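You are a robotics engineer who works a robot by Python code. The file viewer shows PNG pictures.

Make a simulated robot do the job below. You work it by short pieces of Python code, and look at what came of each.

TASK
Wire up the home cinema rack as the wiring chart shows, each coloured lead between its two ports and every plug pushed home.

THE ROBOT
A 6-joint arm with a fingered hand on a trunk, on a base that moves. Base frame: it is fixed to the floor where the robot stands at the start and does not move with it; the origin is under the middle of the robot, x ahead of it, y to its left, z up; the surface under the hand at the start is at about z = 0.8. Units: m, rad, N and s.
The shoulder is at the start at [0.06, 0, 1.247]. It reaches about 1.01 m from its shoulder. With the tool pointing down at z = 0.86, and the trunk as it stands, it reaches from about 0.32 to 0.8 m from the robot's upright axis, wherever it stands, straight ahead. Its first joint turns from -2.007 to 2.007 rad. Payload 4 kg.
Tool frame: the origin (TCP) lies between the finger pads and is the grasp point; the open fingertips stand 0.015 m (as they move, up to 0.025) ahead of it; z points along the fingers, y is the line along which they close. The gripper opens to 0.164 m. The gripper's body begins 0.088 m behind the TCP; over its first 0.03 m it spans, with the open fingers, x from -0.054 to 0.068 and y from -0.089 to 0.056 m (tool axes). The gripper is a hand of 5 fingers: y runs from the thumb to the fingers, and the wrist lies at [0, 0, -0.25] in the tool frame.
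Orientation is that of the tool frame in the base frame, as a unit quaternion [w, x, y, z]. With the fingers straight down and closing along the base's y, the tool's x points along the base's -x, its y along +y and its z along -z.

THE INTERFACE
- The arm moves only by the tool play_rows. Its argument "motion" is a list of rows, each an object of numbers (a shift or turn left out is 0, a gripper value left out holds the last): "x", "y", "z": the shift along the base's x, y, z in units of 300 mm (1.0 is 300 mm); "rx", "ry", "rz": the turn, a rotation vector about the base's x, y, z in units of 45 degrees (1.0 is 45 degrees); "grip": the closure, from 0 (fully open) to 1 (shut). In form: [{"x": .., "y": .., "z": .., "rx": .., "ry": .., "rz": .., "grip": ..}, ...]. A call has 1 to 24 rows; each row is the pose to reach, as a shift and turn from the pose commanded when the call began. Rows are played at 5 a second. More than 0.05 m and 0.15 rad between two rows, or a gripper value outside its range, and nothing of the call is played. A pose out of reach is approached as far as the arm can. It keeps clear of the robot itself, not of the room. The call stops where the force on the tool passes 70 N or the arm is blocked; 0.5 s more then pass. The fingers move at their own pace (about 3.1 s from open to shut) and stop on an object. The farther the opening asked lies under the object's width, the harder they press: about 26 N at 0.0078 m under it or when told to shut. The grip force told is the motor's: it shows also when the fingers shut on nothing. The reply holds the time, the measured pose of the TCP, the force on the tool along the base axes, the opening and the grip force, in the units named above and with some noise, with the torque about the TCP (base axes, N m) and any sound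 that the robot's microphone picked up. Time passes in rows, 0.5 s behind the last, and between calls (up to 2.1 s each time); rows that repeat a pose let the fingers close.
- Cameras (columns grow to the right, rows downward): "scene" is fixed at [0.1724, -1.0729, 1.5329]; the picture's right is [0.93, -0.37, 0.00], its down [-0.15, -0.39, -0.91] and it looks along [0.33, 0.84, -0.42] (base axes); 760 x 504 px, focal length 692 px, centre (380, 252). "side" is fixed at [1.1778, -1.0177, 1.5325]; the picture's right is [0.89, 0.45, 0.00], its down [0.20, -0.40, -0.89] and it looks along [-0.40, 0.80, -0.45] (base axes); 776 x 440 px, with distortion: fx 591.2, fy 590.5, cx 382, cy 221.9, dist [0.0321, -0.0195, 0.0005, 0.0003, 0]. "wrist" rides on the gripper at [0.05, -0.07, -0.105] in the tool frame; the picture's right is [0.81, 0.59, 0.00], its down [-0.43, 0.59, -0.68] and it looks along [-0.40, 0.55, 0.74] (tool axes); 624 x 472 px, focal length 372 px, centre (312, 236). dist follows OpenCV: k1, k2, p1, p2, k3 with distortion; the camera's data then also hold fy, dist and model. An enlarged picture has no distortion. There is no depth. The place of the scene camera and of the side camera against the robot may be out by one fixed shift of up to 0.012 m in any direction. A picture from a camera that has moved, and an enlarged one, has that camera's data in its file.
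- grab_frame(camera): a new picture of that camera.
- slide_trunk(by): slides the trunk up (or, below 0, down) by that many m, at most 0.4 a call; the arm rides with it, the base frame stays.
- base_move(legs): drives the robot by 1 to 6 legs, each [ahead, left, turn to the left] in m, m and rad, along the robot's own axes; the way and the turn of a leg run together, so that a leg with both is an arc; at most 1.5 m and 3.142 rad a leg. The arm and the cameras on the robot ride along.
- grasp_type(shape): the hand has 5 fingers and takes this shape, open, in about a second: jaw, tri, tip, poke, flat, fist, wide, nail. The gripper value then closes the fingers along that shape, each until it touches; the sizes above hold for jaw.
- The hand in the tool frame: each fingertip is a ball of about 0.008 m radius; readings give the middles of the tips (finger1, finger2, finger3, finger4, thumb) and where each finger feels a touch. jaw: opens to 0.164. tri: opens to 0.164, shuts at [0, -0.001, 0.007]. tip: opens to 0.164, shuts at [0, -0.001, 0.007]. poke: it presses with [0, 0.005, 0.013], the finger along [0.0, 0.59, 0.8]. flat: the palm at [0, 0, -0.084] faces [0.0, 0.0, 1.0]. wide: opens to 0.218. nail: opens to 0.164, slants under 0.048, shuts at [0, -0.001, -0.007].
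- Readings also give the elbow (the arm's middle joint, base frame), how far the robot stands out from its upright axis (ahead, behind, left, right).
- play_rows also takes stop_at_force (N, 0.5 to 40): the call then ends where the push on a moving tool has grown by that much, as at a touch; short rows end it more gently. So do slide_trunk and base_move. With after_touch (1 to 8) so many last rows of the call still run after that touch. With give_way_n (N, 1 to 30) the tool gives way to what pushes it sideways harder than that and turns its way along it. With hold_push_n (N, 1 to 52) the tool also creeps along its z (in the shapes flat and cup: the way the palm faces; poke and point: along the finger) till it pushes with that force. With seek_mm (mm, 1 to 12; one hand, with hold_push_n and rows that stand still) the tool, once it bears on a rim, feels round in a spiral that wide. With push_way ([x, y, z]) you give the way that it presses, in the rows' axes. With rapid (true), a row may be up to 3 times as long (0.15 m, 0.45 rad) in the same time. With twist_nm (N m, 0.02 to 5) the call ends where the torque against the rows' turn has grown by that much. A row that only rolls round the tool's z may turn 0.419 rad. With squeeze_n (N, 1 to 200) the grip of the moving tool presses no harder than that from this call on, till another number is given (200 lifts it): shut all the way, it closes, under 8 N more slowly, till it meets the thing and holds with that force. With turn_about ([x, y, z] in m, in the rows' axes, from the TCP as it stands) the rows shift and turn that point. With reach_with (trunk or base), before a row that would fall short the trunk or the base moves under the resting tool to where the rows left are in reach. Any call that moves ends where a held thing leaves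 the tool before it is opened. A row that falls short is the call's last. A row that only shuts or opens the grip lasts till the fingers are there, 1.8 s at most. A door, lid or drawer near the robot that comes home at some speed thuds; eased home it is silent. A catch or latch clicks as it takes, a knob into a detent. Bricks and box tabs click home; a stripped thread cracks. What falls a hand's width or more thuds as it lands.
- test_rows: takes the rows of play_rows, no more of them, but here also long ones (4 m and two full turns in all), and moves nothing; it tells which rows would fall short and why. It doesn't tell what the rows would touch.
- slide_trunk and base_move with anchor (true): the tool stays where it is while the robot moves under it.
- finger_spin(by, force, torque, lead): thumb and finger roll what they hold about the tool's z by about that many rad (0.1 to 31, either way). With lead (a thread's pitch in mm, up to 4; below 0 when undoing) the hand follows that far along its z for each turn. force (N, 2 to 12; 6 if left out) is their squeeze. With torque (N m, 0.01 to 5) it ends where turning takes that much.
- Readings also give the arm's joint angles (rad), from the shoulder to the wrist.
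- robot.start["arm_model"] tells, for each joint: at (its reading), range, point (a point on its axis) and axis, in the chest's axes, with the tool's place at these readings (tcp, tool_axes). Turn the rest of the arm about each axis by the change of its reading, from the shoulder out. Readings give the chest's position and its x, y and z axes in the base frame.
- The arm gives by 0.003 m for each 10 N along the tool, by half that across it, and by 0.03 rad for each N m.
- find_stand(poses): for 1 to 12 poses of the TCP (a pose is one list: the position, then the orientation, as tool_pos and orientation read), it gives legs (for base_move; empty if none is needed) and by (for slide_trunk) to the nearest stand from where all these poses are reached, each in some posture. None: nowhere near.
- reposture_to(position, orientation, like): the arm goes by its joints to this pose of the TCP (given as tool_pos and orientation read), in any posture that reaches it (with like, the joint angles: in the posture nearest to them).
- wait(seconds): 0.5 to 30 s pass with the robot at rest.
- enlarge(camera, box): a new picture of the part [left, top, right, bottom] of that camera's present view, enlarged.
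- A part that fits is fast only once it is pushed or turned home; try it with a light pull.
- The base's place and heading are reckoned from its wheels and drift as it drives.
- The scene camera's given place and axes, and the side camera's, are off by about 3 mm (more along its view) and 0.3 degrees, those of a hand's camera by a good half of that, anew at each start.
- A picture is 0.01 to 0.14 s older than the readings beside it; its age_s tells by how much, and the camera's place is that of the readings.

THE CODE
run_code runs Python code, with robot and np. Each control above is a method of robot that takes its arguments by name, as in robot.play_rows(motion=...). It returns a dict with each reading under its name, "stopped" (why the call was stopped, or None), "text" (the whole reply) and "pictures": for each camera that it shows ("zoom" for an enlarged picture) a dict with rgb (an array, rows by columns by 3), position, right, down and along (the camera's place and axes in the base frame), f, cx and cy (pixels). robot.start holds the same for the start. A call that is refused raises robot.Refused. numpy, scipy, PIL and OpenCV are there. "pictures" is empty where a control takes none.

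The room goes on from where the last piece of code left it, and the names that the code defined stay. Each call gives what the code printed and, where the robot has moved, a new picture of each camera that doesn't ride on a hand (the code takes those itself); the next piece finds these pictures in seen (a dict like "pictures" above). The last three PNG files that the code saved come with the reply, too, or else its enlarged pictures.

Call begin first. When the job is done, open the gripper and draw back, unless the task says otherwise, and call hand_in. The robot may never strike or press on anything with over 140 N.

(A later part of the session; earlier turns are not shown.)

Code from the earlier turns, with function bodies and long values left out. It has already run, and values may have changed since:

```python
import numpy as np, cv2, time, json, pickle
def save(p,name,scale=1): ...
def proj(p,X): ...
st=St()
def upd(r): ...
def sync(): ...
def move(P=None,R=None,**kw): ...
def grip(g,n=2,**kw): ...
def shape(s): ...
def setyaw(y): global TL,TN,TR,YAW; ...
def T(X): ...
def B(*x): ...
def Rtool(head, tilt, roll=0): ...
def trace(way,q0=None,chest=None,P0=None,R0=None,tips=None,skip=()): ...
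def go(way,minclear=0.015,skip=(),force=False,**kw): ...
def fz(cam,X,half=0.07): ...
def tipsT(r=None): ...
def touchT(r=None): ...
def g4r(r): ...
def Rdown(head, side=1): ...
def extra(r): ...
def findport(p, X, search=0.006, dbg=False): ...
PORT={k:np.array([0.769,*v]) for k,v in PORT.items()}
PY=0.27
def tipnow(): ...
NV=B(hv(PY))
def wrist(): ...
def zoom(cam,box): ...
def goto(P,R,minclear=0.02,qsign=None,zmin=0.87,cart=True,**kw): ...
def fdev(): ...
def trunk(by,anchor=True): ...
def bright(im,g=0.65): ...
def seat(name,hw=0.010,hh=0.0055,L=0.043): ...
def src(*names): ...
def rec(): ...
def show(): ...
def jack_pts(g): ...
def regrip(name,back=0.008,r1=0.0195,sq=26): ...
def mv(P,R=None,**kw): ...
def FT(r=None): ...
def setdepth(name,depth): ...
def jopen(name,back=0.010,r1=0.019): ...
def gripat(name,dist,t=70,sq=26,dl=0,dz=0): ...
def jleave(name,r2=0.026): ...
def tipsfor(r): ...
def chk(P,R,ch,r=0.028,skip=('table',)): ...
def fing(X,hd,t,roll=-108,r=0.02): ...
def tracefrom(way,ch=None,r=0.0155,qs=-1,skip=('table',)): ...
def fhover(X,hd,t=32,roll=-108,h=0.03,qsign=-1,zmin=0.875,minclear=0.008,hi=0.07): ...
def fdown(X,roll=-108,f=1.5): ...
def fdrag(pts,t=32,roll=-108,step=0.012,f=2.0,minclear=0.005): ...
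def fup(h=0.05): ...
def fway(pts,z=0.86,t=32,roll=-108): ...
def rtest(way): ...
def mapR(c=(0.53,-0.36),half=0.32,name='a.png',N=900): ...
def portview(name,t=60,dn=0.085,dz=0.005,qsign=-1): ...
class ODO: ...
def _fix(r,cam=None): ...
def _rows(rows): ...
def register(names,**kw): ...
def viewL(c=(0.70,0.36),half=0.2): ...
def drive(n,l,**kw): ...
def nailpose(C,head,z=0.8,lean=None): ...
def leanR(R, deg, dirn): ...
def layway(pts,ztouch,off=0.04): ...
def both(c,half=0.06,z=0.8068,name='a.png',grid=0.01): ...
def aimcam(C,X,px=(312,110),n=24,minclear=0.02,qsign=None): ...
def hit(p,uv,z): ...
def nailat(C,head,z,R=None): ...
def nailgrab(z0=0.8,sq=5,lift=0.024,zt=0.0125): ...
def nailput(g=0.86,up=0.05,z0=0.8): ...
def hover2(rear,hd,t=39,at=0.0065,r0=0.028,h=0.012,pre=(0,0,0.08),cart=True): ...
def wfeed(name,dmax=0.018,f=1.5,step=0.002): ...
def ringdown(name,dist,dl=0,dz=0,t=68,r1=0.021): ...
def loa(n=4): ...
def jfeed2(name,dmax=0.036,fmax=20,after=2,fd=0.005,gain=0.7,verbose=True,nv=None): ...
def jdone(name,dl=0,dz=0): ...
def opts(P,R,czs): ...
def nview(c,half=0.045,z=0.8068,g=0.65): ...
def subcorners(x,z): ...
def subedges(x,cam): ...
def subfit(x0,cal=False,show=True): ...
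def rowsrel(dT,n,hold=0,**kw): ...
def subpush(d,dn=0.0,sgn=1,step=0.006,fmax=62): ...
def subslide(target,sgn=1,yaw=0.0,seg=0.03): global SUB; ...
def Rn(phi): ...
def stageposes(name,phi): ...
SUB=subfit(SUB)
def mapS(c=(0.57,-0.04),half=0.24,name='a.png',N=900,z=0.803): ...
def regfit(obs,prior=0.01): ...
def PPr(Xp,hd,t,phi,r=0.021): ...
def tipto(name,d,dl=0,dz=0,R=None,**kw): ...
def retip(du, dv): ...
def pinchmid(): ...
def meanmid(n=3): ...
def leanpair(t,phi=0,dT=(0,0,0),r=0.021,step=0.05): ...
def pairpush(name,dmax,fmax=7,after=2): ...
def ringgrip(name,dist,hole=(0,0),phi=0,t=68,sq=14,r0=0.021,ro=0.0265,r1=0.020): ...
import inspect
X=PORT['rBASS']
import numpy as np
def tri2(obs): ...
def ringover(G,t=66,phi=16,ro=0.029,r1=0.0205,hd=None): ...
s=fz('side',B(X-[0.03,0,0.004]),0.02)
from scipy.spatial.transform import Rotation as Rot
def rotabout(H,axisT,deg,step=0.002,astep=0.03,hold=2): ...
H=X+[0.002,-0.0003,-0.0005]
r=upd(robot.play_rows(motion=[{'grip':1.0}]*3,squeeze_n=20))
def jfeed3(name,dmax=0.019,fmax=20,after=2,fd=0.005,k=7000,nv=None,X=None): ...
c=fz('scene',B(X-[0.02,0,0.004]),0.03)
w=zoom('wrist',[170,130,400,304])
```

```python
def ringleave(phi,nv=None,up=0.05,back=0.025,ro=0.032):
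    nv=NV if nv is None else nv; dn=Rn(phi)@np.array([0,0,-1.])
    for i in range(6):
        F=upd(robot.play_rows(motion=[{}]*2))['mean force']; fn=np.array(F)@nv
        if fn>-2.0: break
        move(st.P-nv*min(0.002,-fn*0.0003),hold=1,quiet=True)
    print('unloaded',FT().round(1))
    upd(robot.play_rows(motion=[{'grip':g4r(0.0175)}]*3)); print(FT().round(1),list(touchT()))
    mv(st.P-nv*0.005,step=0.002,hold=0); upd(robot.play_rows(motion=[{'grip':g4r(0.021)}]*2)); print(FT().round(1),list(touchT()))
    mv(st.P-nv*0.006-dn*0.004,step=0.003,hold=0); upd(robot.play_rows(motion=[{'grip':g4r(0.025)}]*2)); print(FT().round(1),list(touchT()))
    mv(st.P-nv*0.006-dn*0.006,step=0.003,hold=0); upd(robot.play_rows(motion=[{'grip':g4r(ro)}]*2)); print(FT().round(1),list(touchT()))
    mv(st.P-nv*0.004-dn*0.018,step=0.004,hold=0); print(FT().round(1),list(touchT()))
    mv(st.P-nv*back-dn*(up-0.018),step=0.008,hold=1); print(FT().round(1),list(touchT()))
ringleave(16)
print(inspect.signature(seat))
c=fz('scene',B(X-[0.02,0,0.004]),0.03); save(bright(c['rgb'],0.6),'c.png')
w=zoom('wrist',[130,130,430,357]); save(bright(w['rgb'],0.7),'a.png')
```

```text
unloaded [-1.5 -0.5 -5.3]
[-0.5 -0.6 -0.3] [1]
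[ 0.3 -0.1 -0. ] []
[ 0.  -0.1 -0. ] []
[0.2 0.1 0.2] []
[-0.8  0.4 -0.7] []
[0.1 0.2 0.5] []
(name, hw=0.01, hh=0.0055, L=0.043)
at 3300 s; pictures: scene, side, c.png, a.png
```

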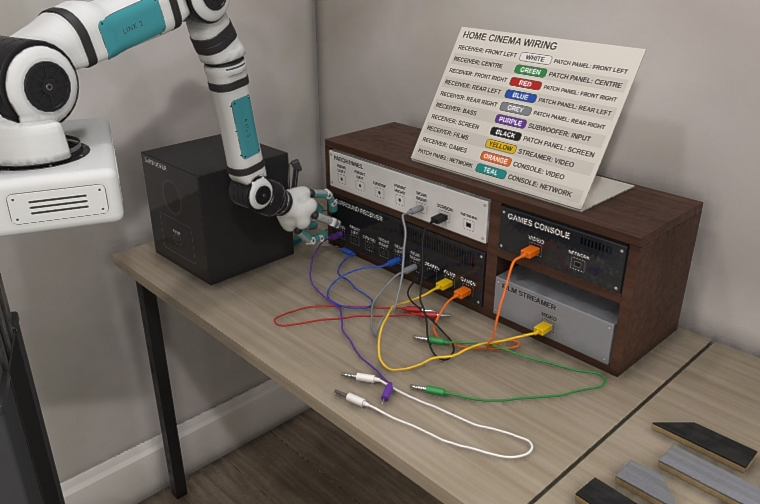

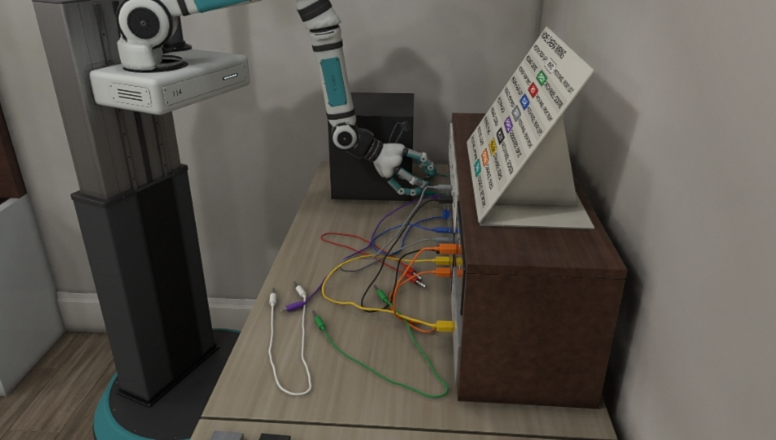

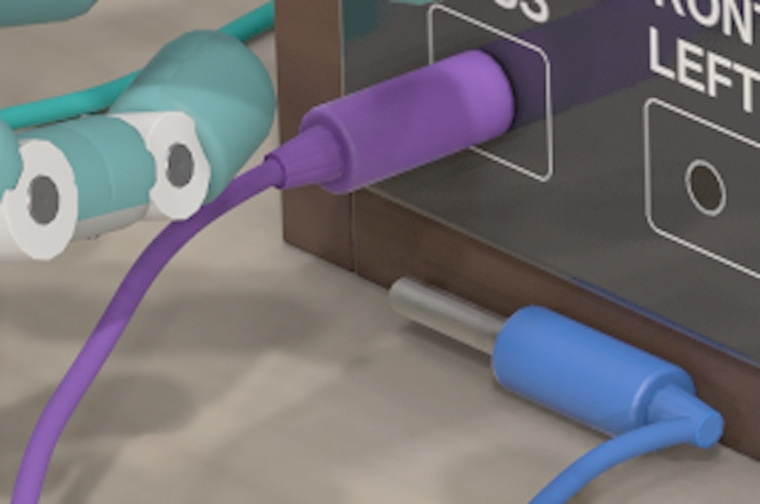

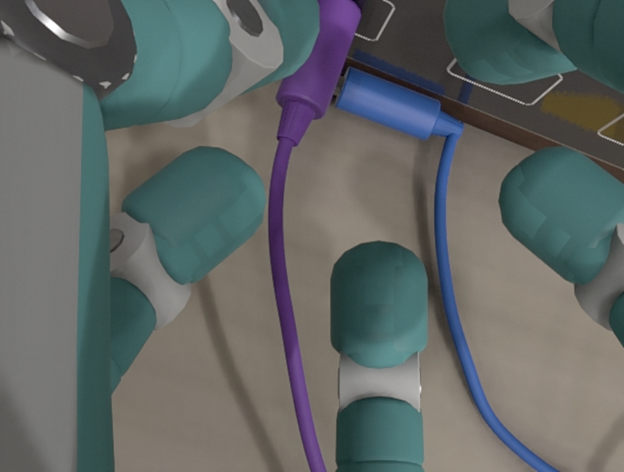

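```python
seat('rBASS',0.007,0.007)
mv(st.P+B(-0.03,-0.03,0.06),step=0.012,hold=1)
print(PORT.keys(), PORT.get('INPUT'), SUB)
XI=np.array([0.422,0.319,0.879])
for t in (40,55,68):
  for d in (0.03,0.08):
    R=Rtool(1,t,-72); P=B(XI-[d,0,0]); tr=trace([(P,R)],skip=('sub',)); print(t,d,tr['margin'],{k:v for k,v in tr['clear'].items() if v[0]<0.03}, tr.get('q'))
print(tr.keys())
print(opts(B(XI-[0.04,0,0]),Rtool(1,60,-72),(1.2,1.27,1.34,1.41)))
```

```text
dict_keys(['rGAMES', 'rFILMS', 'rSCR', 'rRR', 'rRL', 'rFR', 'rC', 'rFL', 'rBASS', 'pNET', 'pSCR', 'pRR', 'pFR', 'pC', 'pFL', 'pRL', 'sVID', 'cVID', 'cNET']) None [0.5422 0.3215 0.0174]
40 0.03 0.42 {} [-1.48  1.08  0.    2.04  1.1  -0.69  1.85]
40 0.08 0.35 {} [-1.6   1.07  0.    2.1   1.18 -0.71  1.92]
55 0.03 0.36 {} [-1.59  1.21  0.    1.99  1.15 -0.98  1.95]
55 0.08 0.23 {} [-1.72  1.21  0.    2.03  1.26 -0.99  2.  ]
68 0.03 0.18 {} [-1.66  1.35  0.    1.89  1.22 -1.22  1.99]
68 0.08 0.15 {} [-1.8   1.35  0.    1.92  1.35 -1.21  2.02]
dict_keys(['q', 'margin', 'maxstep', 'err', 'clear'])
1.2 [(0.31, [-1.65, 0.84, 0.0, 2.24, 1.28, -1.03, 1.82], {'sub': (0.009, 'tip')}), (0.31, [-1.65, 0.84, 0.0, 2.24, -1.87, 1.03, -1.32], {'sub': (0.009, 'tip')})]
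1.27 [(0.31, [-1.65, 1.06, 0.0, 2.12, 1.23, -1.06, 1.92], {'sub': (0.01, 'tip')}), (0.31, [-1.65, 1.06, 0.0, 2.12, -1.92, 1.06, -1.22], {'sub': (0.01, 'tip')})]
1.34 [(0.31, [-1.65, 1.26, 0.0, 1.97, 1.2, -1.08, 1.98], {'sub': (0.01, 'tip')}), (0.31, [-1.65, 1.26, 0.0, 1.97, -1.94, 1.08, -1.16], {'sub': (0.01, 'tip')})]
1.41 [(0.31, [-1.65, 1.46, 0.0, 1.78, 1.19, -1.08, 2.0], {'sub': (0.009, 'tip')}), (0.31, [-1.65, 1.46, 0.0, 1.78, -1.95, 1.08, -1.14], {'sub': (0.009, 'tip')})]
None
at 3302 s; pictures: scene, side
```

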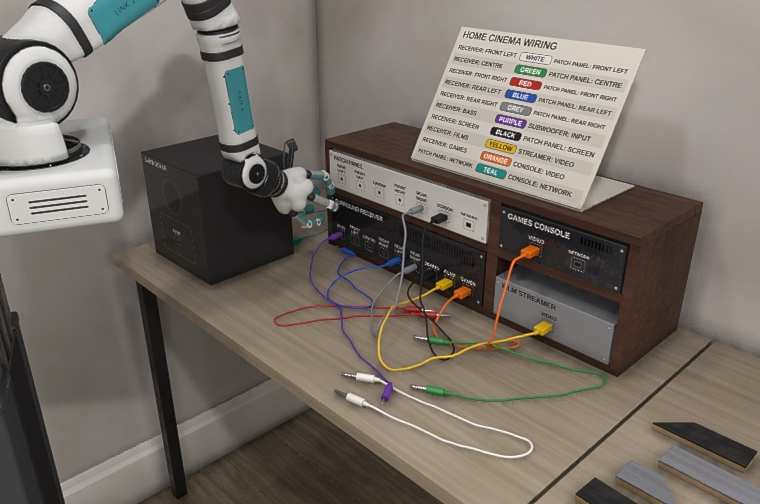

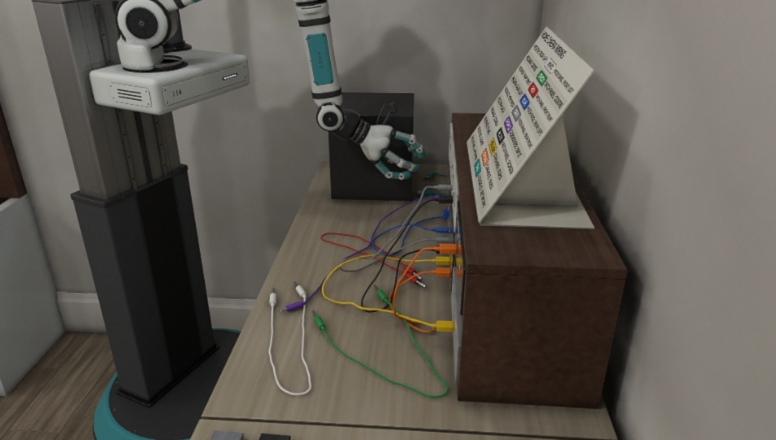

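```python
both((0.44,-0.28),0.16)
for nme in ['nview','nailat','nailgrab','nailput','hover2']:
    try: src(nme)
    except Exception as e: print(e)
```

```text
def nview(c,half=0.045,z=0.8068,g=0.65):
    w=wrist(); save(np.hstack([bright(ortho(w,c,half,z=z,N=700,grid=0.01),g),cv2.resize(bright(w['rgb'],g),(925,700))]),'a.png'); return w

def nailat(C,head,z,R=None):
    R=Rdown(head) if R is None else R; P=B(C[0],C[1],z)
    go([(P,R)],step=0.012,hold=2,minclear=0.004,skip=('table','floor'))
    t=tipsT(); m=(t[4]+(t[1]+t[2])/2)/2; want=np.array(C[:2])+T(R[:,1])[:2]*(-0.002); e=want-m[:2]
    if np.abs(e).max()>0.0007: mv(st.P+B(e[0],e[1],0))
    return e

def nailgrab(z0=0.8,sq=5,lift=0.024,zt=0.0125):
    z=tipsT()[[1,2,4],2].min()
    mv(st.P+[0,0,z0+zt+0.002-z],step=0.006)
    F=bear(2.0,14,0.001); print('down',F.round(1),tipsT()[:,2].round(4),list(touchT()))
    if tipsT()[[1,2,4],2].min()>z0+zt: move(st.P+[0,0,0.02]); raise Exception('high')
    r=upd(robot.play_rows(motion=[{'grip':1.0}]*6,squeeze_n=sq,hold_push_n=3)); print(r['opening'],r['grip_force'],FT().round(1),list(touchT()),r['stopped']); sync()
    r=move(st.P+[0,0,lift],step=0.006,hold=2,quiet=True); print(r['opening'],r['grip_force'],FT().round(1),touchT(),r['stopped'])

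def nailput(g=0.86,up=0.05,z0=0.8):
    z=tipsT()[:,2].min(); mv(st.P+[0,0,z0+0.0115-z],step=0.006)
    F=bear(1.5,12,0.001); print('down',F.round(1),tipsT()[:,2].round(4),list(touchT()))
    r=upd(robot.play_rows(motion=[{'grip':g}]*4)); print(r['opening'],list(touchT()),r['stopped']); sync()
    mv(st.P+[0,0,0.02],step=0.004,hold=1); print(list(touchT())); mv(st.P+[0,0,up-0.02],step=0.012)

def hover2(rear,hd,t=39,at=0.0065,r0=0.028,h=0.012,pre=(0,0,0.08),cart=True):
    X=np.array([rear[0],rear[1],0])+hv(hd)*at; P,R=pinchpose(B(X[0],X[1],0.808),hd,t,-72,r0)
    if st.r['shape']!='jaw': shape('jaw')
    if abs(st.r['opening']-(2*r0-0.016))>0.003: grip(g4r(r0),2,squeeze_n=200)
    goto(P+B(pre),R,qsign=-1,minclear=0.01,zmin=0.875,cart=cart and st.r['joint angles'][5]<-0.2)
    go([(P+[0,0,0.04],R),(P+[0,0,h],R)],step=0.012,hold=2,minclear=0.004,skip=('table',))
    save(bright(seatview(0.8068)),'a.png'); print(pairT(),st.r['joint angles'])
at 3302 s; pictures: a.png
```

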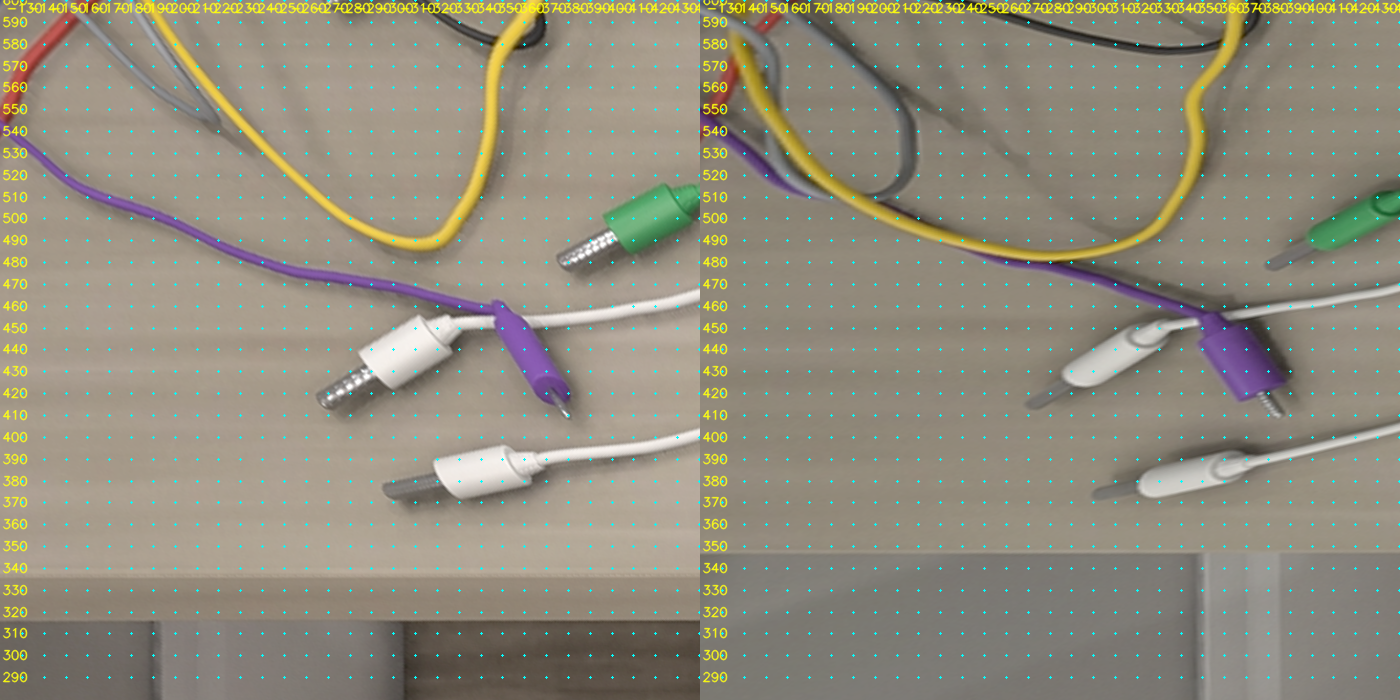

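```python
W=[(B(0.52,0.06,0.96),Rtool(30,55,-72)),(B(0.40,0.08,0.94),Rtool(70,50,-72)),(B(0.35,0.18,0.92),Rtool(55,50,-72)),(B(0.335,0.28,0.90),Rtool(20,52,-72)),(B(0.337,0.319,0.885),Rtool(1,58,-72))]
for i in range(1,6):
    tr=trace(W[:i]); print(i,tr['margin'],np.round(tr['q'],2),tr['err'],{k:v for k,v in tr['clear'].items() if v[0]<0.04})
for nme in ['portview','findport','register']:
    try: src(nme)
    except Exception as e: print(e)
```

```text
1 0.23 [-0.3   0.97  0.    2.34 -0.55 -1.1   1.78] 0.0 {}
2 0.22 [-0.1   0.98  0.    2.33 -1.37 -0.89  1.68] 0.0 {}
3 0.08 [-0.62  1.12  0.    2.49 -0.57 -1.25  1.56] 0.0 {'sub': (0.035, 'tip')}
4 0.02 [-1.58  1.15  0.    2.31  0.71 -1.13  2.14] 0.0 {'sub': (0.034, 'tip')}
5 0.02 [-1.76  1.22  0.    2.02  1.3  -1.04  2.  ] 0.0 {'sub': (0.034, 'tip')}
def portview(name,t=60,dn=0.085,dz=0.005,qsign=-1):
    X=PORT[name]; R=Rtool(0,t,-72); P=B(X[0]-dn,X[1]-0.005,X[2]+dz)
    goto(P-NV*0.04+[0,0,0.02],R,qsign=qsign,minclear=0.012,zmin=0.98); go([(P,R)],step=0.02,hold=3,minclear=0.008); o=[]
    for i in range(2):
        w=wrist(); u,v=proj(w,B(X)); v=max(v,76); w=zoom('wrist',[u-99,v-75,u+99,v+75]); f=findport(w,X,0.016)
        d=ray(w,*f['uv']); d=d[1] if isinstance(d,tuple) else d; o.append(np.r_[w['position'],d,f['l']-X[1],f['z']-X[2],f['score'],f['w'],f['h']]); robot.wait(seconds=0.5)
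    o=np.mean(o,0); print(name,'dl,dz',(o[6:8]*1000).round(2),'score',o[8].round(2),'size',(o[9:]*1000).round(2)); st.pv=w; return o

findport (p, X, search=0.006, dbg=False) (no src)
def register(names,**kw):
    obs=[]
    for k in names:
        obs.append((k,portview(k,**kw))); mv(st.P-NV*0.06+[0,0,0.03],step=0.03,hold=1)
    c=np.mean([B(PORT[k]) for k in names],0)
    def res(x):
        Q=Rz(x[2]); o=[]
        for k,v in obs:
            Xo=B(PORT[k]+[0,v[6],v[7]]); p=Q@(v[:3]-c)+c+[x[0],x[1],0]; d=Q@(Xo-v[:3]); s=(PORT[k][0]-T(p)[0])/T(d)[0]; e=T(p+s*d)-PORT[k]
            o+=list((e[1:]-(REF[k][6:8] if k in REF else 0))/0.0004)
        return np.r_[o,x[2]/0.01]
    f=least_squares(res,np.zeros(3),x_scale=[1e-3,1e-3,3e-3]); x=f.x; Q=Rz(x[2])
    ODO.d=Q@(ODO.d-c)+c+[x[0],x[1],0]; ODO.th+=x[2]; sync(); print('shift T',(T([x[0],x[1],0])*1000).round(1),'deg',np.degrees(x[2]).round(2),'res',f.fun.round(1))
at 3302 s; pictures: none, as the robot has not moved
```

```python
go(W[:1],step=0.025,hold=1)
trunk(0.08); print(st.r['chest position'])
for i in range(2,6):
    tr=trace(W[1:i]); print(i,tr['margin'],np.round(tr['q'],2),tr['err'],{k:v for k,v in tr['clear'].items() if v[0]<0.04})
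```

```text
None []
chest [0.00261, 0.00458, 1.4207] [-0.304, 1.218, 0.0, 2.168, -0.534, -1.171, 1.735]
[0.00261, 0.00458, 1.4207]
2 0.25 [-0.11  1.23  0.    2.15 -1.31 -0.91  1.58] 0.0 {}
3 0.12 [-0.62  1.38  0.    2.28 -0.55 -1.29  1.54] 0.0 {'sub': (0.035, 'tip')}
4 -0.01 [-1.58  1.39  0.    2.11  0.7  -1.16  2.17] 0.0 {'sub': (0.034, 'tip')}
5 -0.01 [-1.76  1.45  0.    1.81  1.28 -1.04  2.03] 0.0 {'sub': (0.034, 'tip')}
at 3306 s; pictures: scene, side
```

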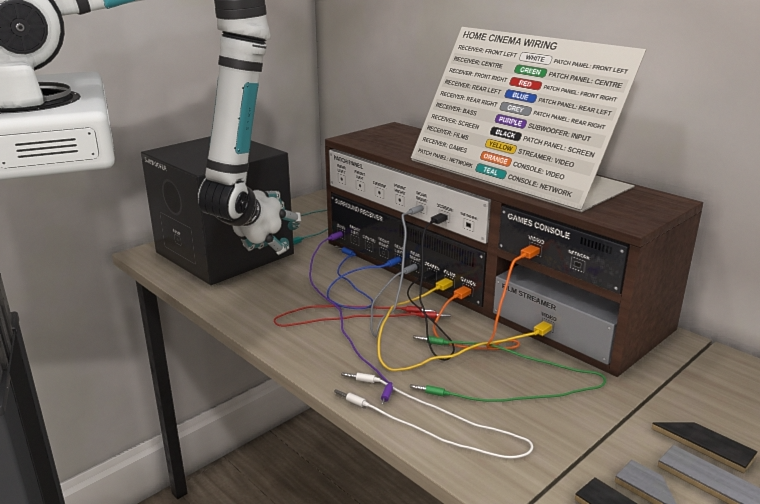

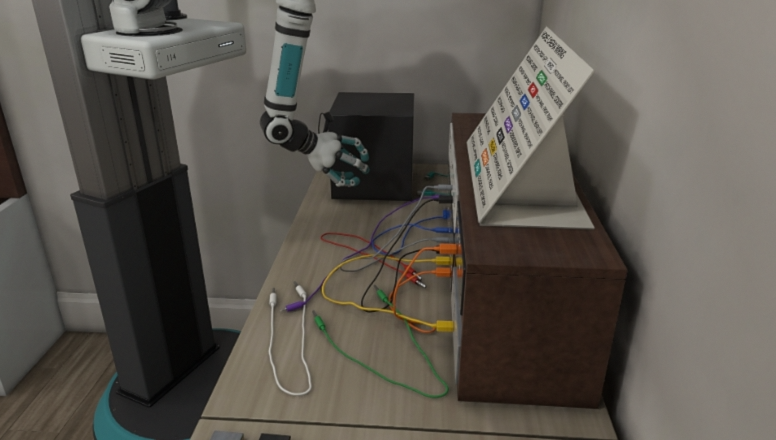

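```python
W=[(B(0.40,0.08,0.94),Rtool(70,45,-72)),(B(0.355,0.18,0.92),Rtool(58,42,-72)),(B(0.345,0.28,0.90),Rtool(20,42,-72)),(B(0.337,0.319,0.885),Rtool(1,58,-72))]
for i in range(1,5):
    tr=trace(W[:i]); print(i,tr['margin'],np.round(tr['q'],2),tr['err'],{k:v for k,v in tr['clear'].items() if v[0]<0.04})
if tr['margin']>0.05:
    go(W,step=0.02,astep=0.08,hold=3,minclear=0.01)
    w=wrist(); save(bright(cv2.resize(w['rgb'],None,fx=2,fy=2,interpolation=cv2.INTER_CUBIC),0.6),'a.png'); print(proj(w,B(XI)))
```

```text
1 0.26 [-0.16  1.18  0.    2.19 -1.24 -0.84  1.58] 0.0 {}
2 0.26 [-0.66  1.26  0.    2.3  -0.53 -1.08  1.56] 0.0 {'sub': (0.029, 'tip')}
3 0.24 [-1.47  1.28  0.    2.14  0.58 -0.95  2.11] 0.0 {'sub': (0.025, 'knuckle')}
4 0.2 [-1.76  1.45  0.    1.81  1.28 -1.04  2.03] 0.0 {'sub': (0.025, 'knuckle')}
  > ["out of reach, approached as far as the arm can: row 3 (row 3: the arm would meet the robot's body; short by 0.006 m and 0.035 rad)"]
  OFF [ 0.0504 -0.088   0.0277] 0.7927082966424102
Traceback (most recent call last):
  File "code405", line 5, in <module>
    go(W,step=0.02,astep=0.08,hold=3,minclear=0.01)
    ~~^^^^^^^^^^^^^^^^^^^^^^^^^^^^^^^^^^^^^^^^^^^^^
Exception: stopped off
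at 3311 s; pictures: scene, side
```

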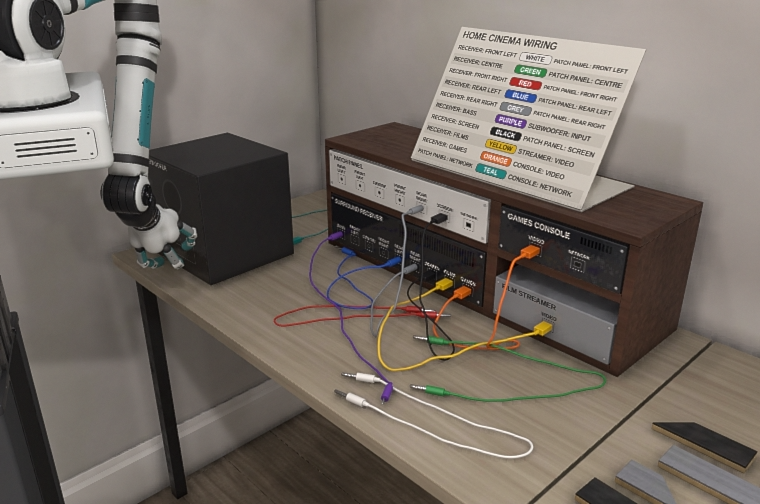

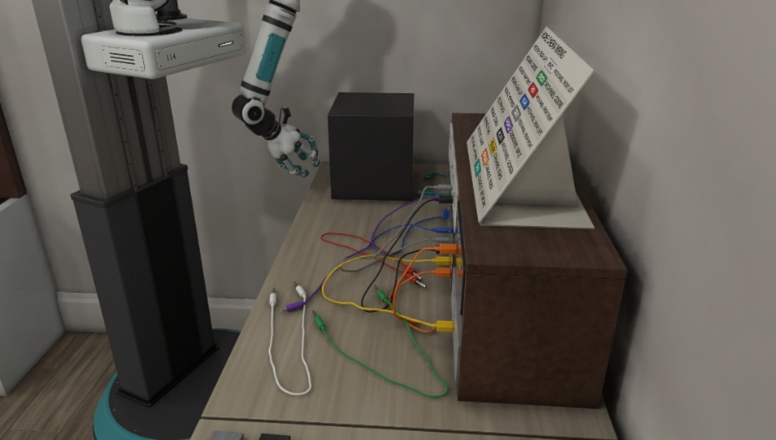

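```python
sync(); print(T(st.P),st.r['joint angles'],FT())
drive(-0.13,0.0); print(T(st.P),st.r['robot x, y, heading'])
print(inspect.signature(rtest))
W2=[(B(0.30,0.28,0.90),Rtool(20,45,-72)),(B(0.337,0.319,0.885),Rtool(1,58,-72))]
tr=trace(W2); print(tr); print(rtest(W2))
```

```text
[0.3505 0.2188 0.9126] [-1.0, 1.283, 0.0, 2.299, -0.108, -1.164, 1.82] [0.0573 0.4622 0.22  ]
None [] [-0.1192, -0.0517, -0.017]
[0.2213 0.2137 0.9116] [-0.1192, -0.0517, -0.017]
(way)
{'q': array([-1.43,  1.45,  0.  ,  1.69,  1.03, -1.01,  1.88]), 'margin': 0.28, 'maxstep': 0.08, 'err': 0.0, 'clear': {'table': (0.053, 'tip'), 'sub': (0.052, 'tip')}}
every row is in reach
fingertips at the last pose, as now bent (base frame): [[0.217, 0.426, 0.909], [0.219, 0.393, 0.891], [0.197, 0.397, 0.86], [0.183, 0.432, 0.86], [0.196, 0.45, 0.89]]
at 3314 s; pictures: scene, side
```

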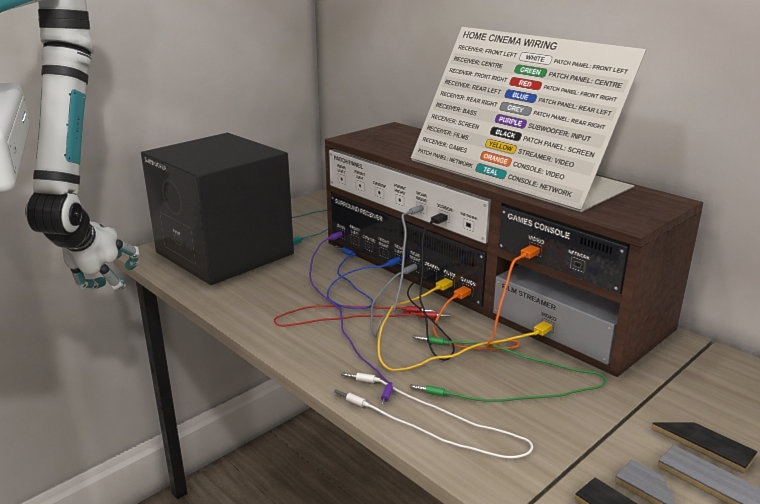

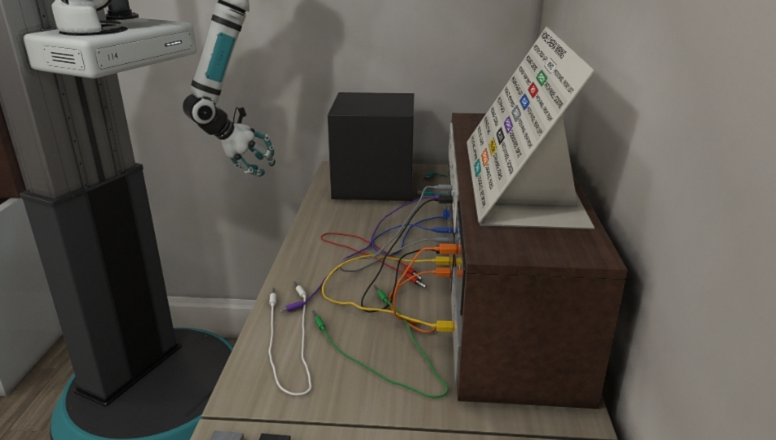

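```python
go(W2,step=0.02,astep=0.08,hold=3,minclear=0.01)
w=wrist(); u,v=proj(w,B(XI)); print(u,v); wa=zoom('wrist',[u-99,max(v,76)-75,u+99,max(v,76)+75])
save(bright(cv2.resize(w['rgb'],None,fx=1.5,fy=1.5,interpolation=cv2.INTER_CUBIC),0.6),'a.png'); save(bright(wa['rgb'],0.6),'b.png')
```

```text
365.7766597207062 59.26751030485272
at 3318 s; pictures: scene, side, a.png, b.png
```

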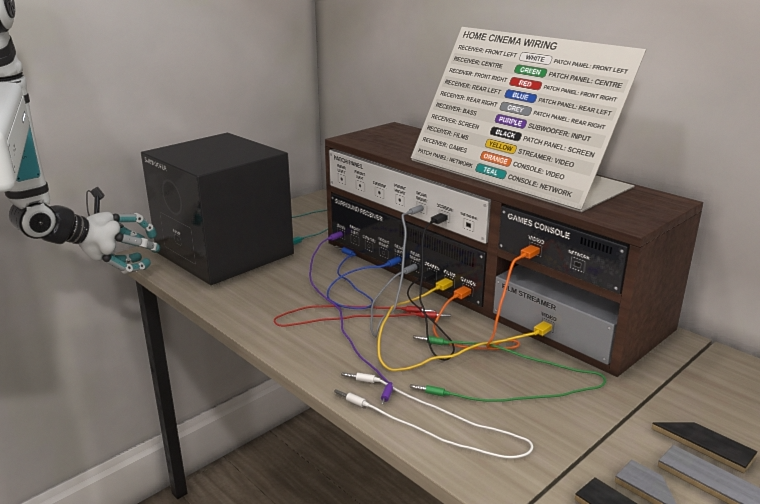

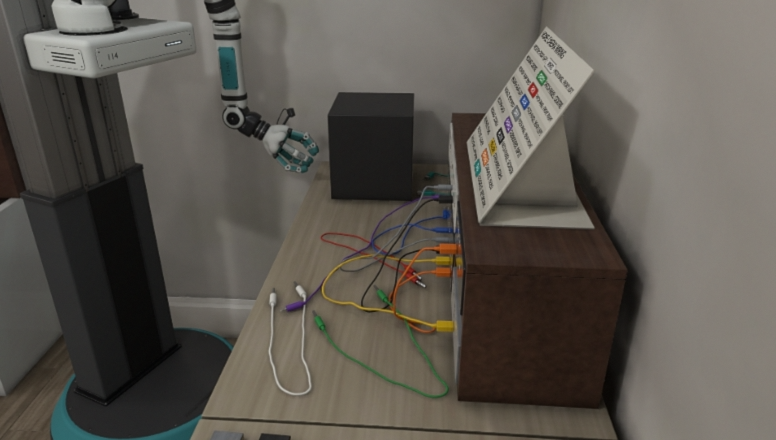

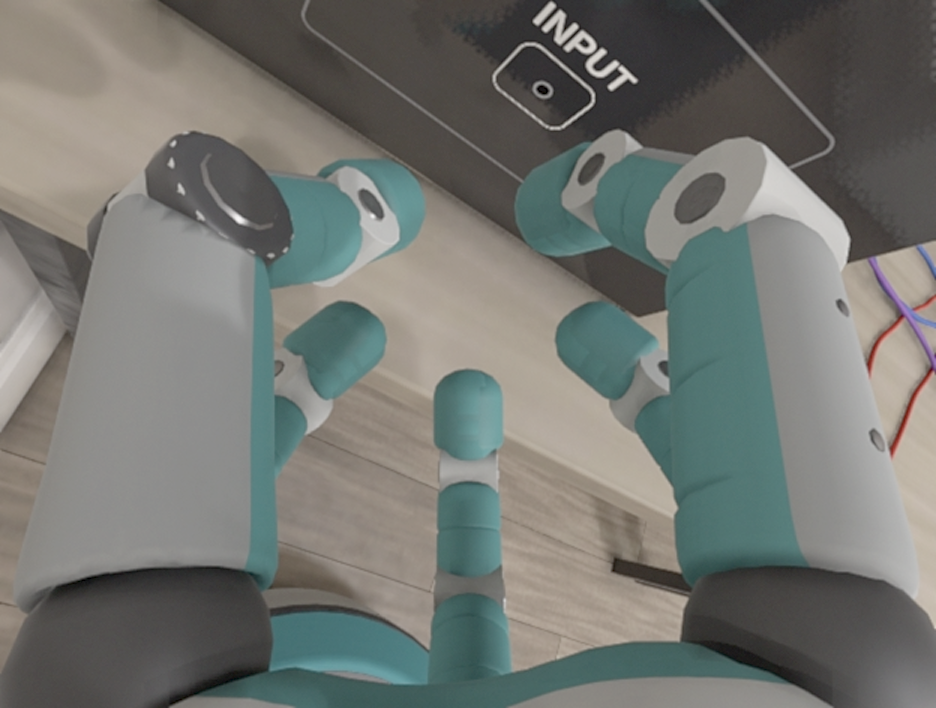

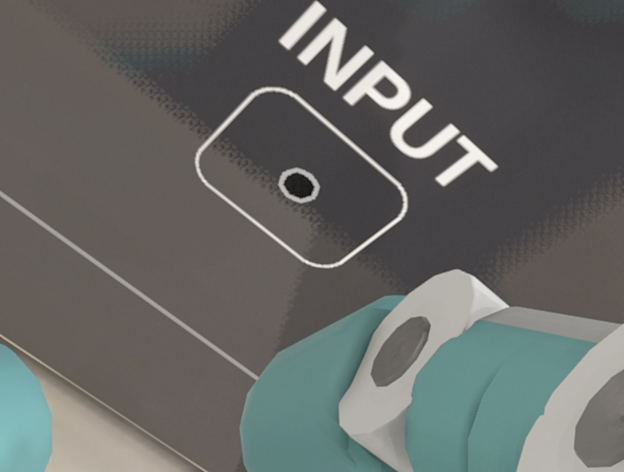

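```python
P0,R0=st.P.copy(),st.R.copy(); VI=[wa]; FI=[w]
for d in ((0.01,-0.05,0.04),(0.0,0.05,0.05),(0.035,0,0.015)):
    mv(P0+B(d),R0,step=0.015,hold=3); w=wrist(); FI.append(w); u,v=proj(w,B(XI)); u=np.clip(u,100,524); v=np.clip(v,76,396); VI.append(zoom('wrist',[u-99,v-75,u+99,v+75]))
save(np.vstack([np.hstack([bright(VI[0]['rgb'],0.6),bright(VI[1]['rgb'],0.6)]),np.hstack([bright(VI[2]['rgb'],0.6),bright(VI[3]['rgb'],0.6)])]),'a.png')
for p in VI:
    f=findport(p,XI,0.01); print({k:(np.round(v,4)) for k,v in f.items() if k in('l','z','score','w','h','uv')})
```

```text
{'l': np.float64(0.3201), 'z': np.float64(0.8775), 'w': np.float64(0.0274), 'h': np.float64(0.0217), 'score': np.float64(0.7739), 'uv': array([299.6102, 184.3694])}
{'l': np.float64(0.3216), 'z': np.float64(0.8781), 'w': np.float64(0.0275), 'h': np.float64(0.0216), 'score': np.float64(0.8781), 'uv': array([293.4812, 167.0777])}
{'l': np.float64(0.3188), 'z': np.float64(0.881), 'w': np.float64(0.028), 'h': np.float64(0.0223), 'score': np.float64(0.0712), 'uv': array([318.3564, 234.6152])}
{'l': np.float64(0.3203), 'z': np.float64(0.8782), 'w': np.float64(0.0273), 'h': np.float64(0.0216), 'score': np.float64(0.5516), 'uv': array([300.5897, 232.2698])}
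at 3323 s; pictures: scene, side, a.png
```

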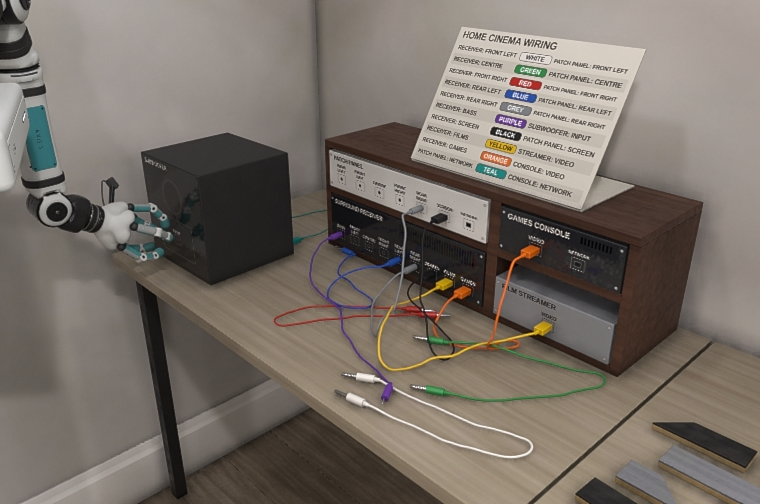

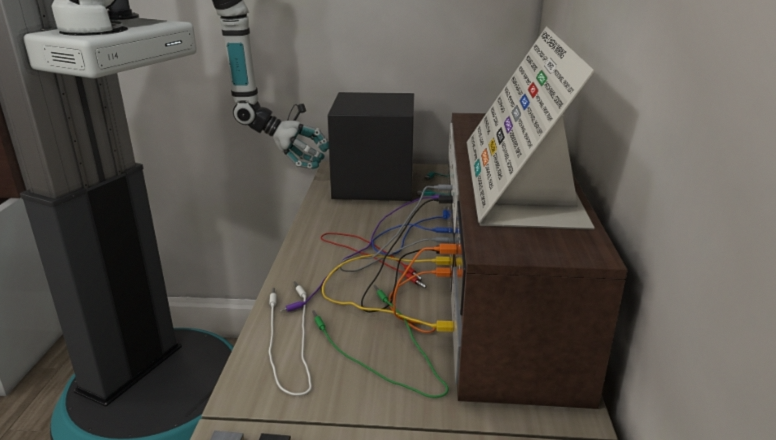

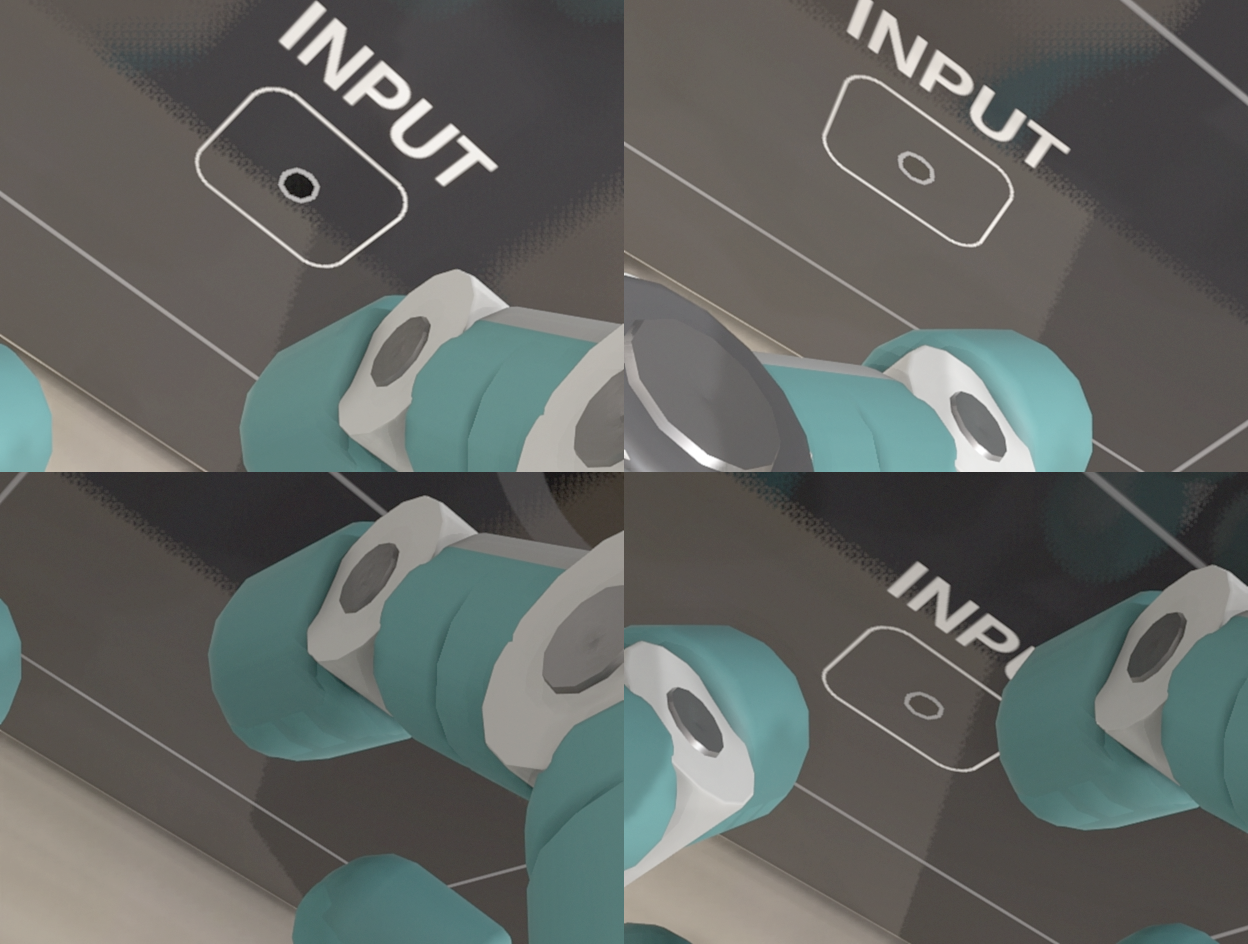

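```python
Xh=T(tri2([(VI[0],299.3,184.8),(VI[1],292.5,167.8),(VI[3],300,233)])); print(Xh)
for p in (VI[0],VI[1],VI[3]): print(proj(p,B(Xh)))
def rdir(p,u,v): return np.array(p['along'])+np.array(p['right'])*(u-p['cx'])/p['f']+np.array(p['down'])*(v-p['cy'])/p['f']
for p,a,b in ((VI[0],(0,192),(255,377)),(VI[1],(0,145),(520,470)),(VI[3],(171,312),(430,470)),(VI[2],(22,184),(352,392))):
    nn=np.cross(rdir(p,*a),rdir(p,*b)); d=T(np.cross(nn,[0,0,1.])); d*=np.sign(d[1]); print(np.degrees(np.arctan2(-d[0],d[1])))
print(PY,NV,TN)
```

```text
[0.42   0.3213 0.8801]
[300.382  179.4806]
[294.3834 170.9295]
[297.515  234.8255]
1.0125363438262314
1.62844705785592
1.1557390176606557
1.4995429946691905
0.27 [0.9254 0.379  0.    ] [0.9272 0.3746 0.    ]
at 3323 s; pictures: none, as the robot has not moved
```

```python
PORT['INPUT']=np.array([0.421,0.3208,0.879])
go([(B(0.30,0.30,0.93),Rtool(10,50,-72)),(B(0.33,0.12,0.97),Rtool(40,42,-72)),(B(0.42,-0.05,1.02),Rtool(10,35,-72))],step=0.03,astep=0.1,hold=1,minclear=0.02)
for h0 in (-147,33):
    for (c,h) in (((0.435,-0.366),h0),((0.42,-0.2),h0-65),((0.41,0.03),h0-128)):
        print(h0,c,h); opts(B(c[0],c[1],0.85),Rdown(h),(st.r['chest position'][2],))
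```

```text
-147 (0.435, -0.366) -147
1.4189 [(0.27, [0.2, 1.47, 0.0, 1.09, -0.0, 0.58, -2.74], {})]
-147 (0.42, -0.2) -212
1.4189 [(1.08, [-0.05, 1.32, 0.0, 1.48, -0.0, 0.34, -1.35], {})]
-147 (0.41, 0.03) -275
1.4189 [(0.95, [-0.5, 1.28, 0.0, 1.61, -0.0, 0.25, 0.21], {})]
33 (0.435, -0.366) 33
1.4189 [(0.83, [0.2, 1.47, 0.0, 1.09, -0.0, 0.58, 0.41], {})]
33 (0.42, -0.2) -32
1.4189 [(1.08, [-0.05, 1.32, 0.0, 1.48, -0.0, 0.34, 1.79], {})]
33 (0.41, 0.03) -95
1.4189 [(0.07, [-0.5, 1.28, 0.0, 1.61, -0.0, 0.25, -2.93], {})]
at 3328 s; pictures: scene, side
```

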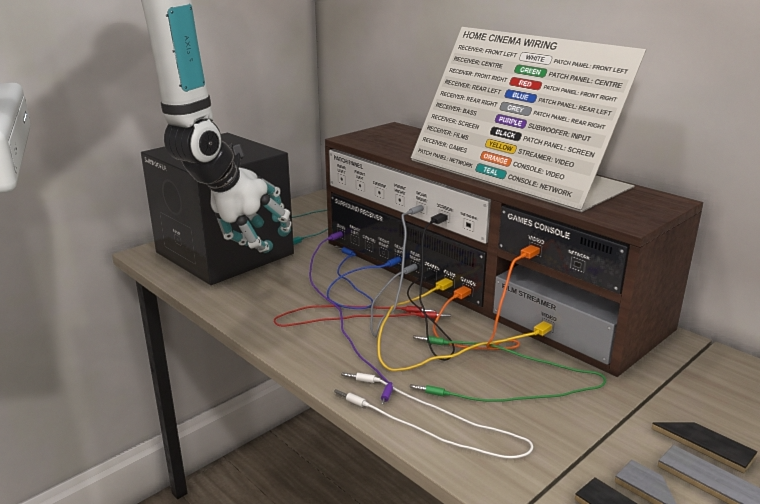

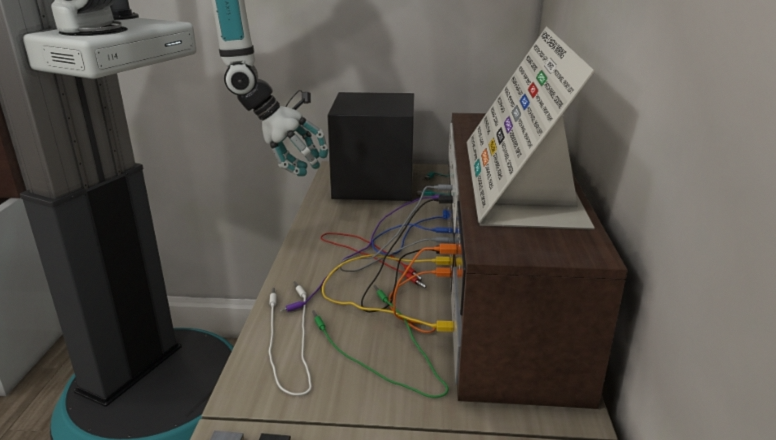

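```python
go([(B(0.44,-0.2,1.02),Rtool(-15,35,-72))],step=0.03,astep=0.1,hold=1)
shape('nail'); grip(0.87,2,squeeze_n=200)
goto(B(0.435,-0.366,0.96),Rdown(-147),qsign=1,cart=False,zmin=0.93)
print(st.r['joint angles']); nailat((0.435,-0.366),-147,0.85); print(tipsT())
w=nview((0.435,-0.366))
```

```text
[0.206, 1.185, 0.0, 1.325, -0.007, 0.634, -2.735]
[[ 0.362  -0.4561  0.8601]
 [ 0.418  -0.3595  0.8584]
 [ 0.4374 -0.3464  0.8566]
 [ 0.5492 -0.3352  0.8599]
 [ 0.4461 -0.3814  0.857 ]]
at 3348 s; pictures: scene, side, a.png
```

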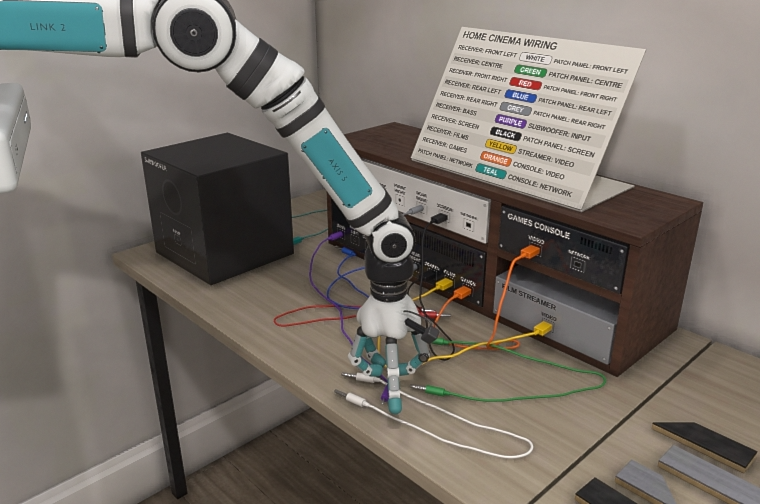

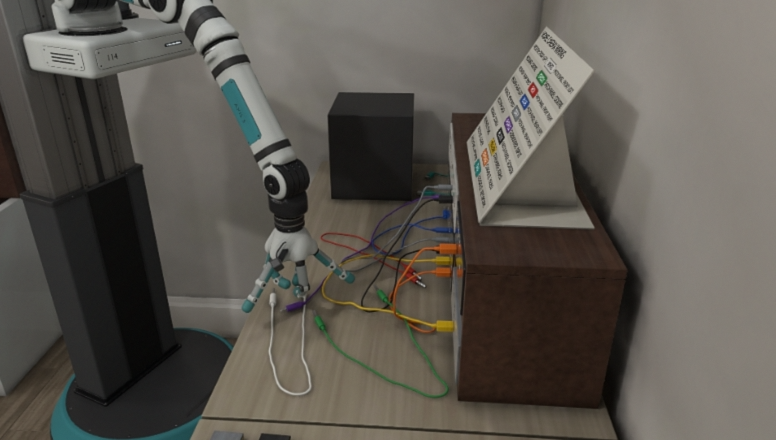

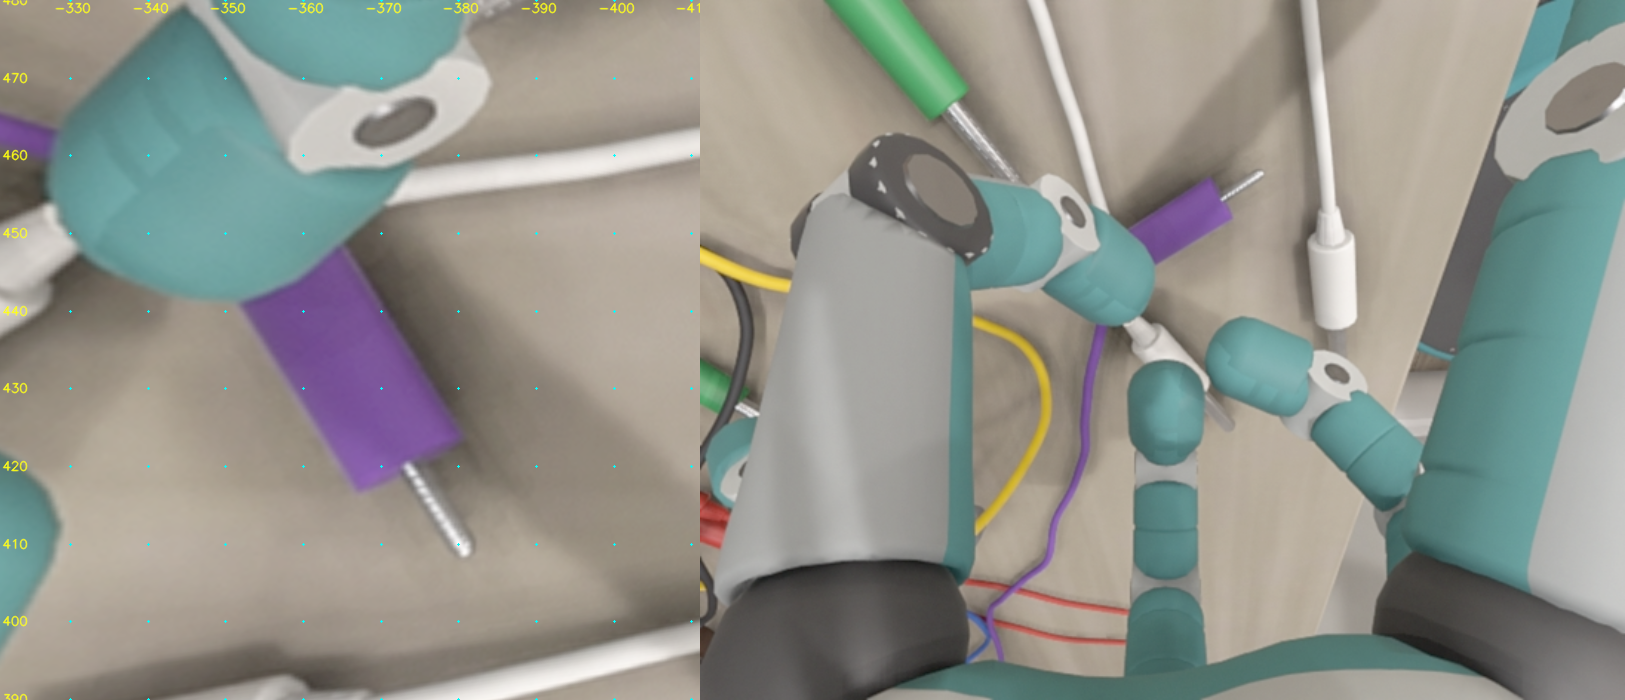

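```python
nailat((0.4312,-0.3663),-146,0.83); nailgrab(0.8)
upd(robot.play_rows(motion=[{'grip':1.0}]*2,squeeze_n=9))
w=wrist(); save(bright(w['rgb'],0.65),'a.png')
```

```text
down [ 0.4 -0.2  2.3] [0.8101 0.8087 0.8089 0.8103 0.8085] [3, 5]
0.0154 4.5 [0.1 0.1 3.5] [1, 2, 3, 4, 5] None
0.0153 5.0 [-0.1 -0.   0.2] {2: [0.4208, -0.3686, 0.8315], 3: [0.4345, -0.3593, 0.8322], 5: [0.436, -0.3756, 0.8314]} None
at 3362 s; pictures: scene, side, a.png
```

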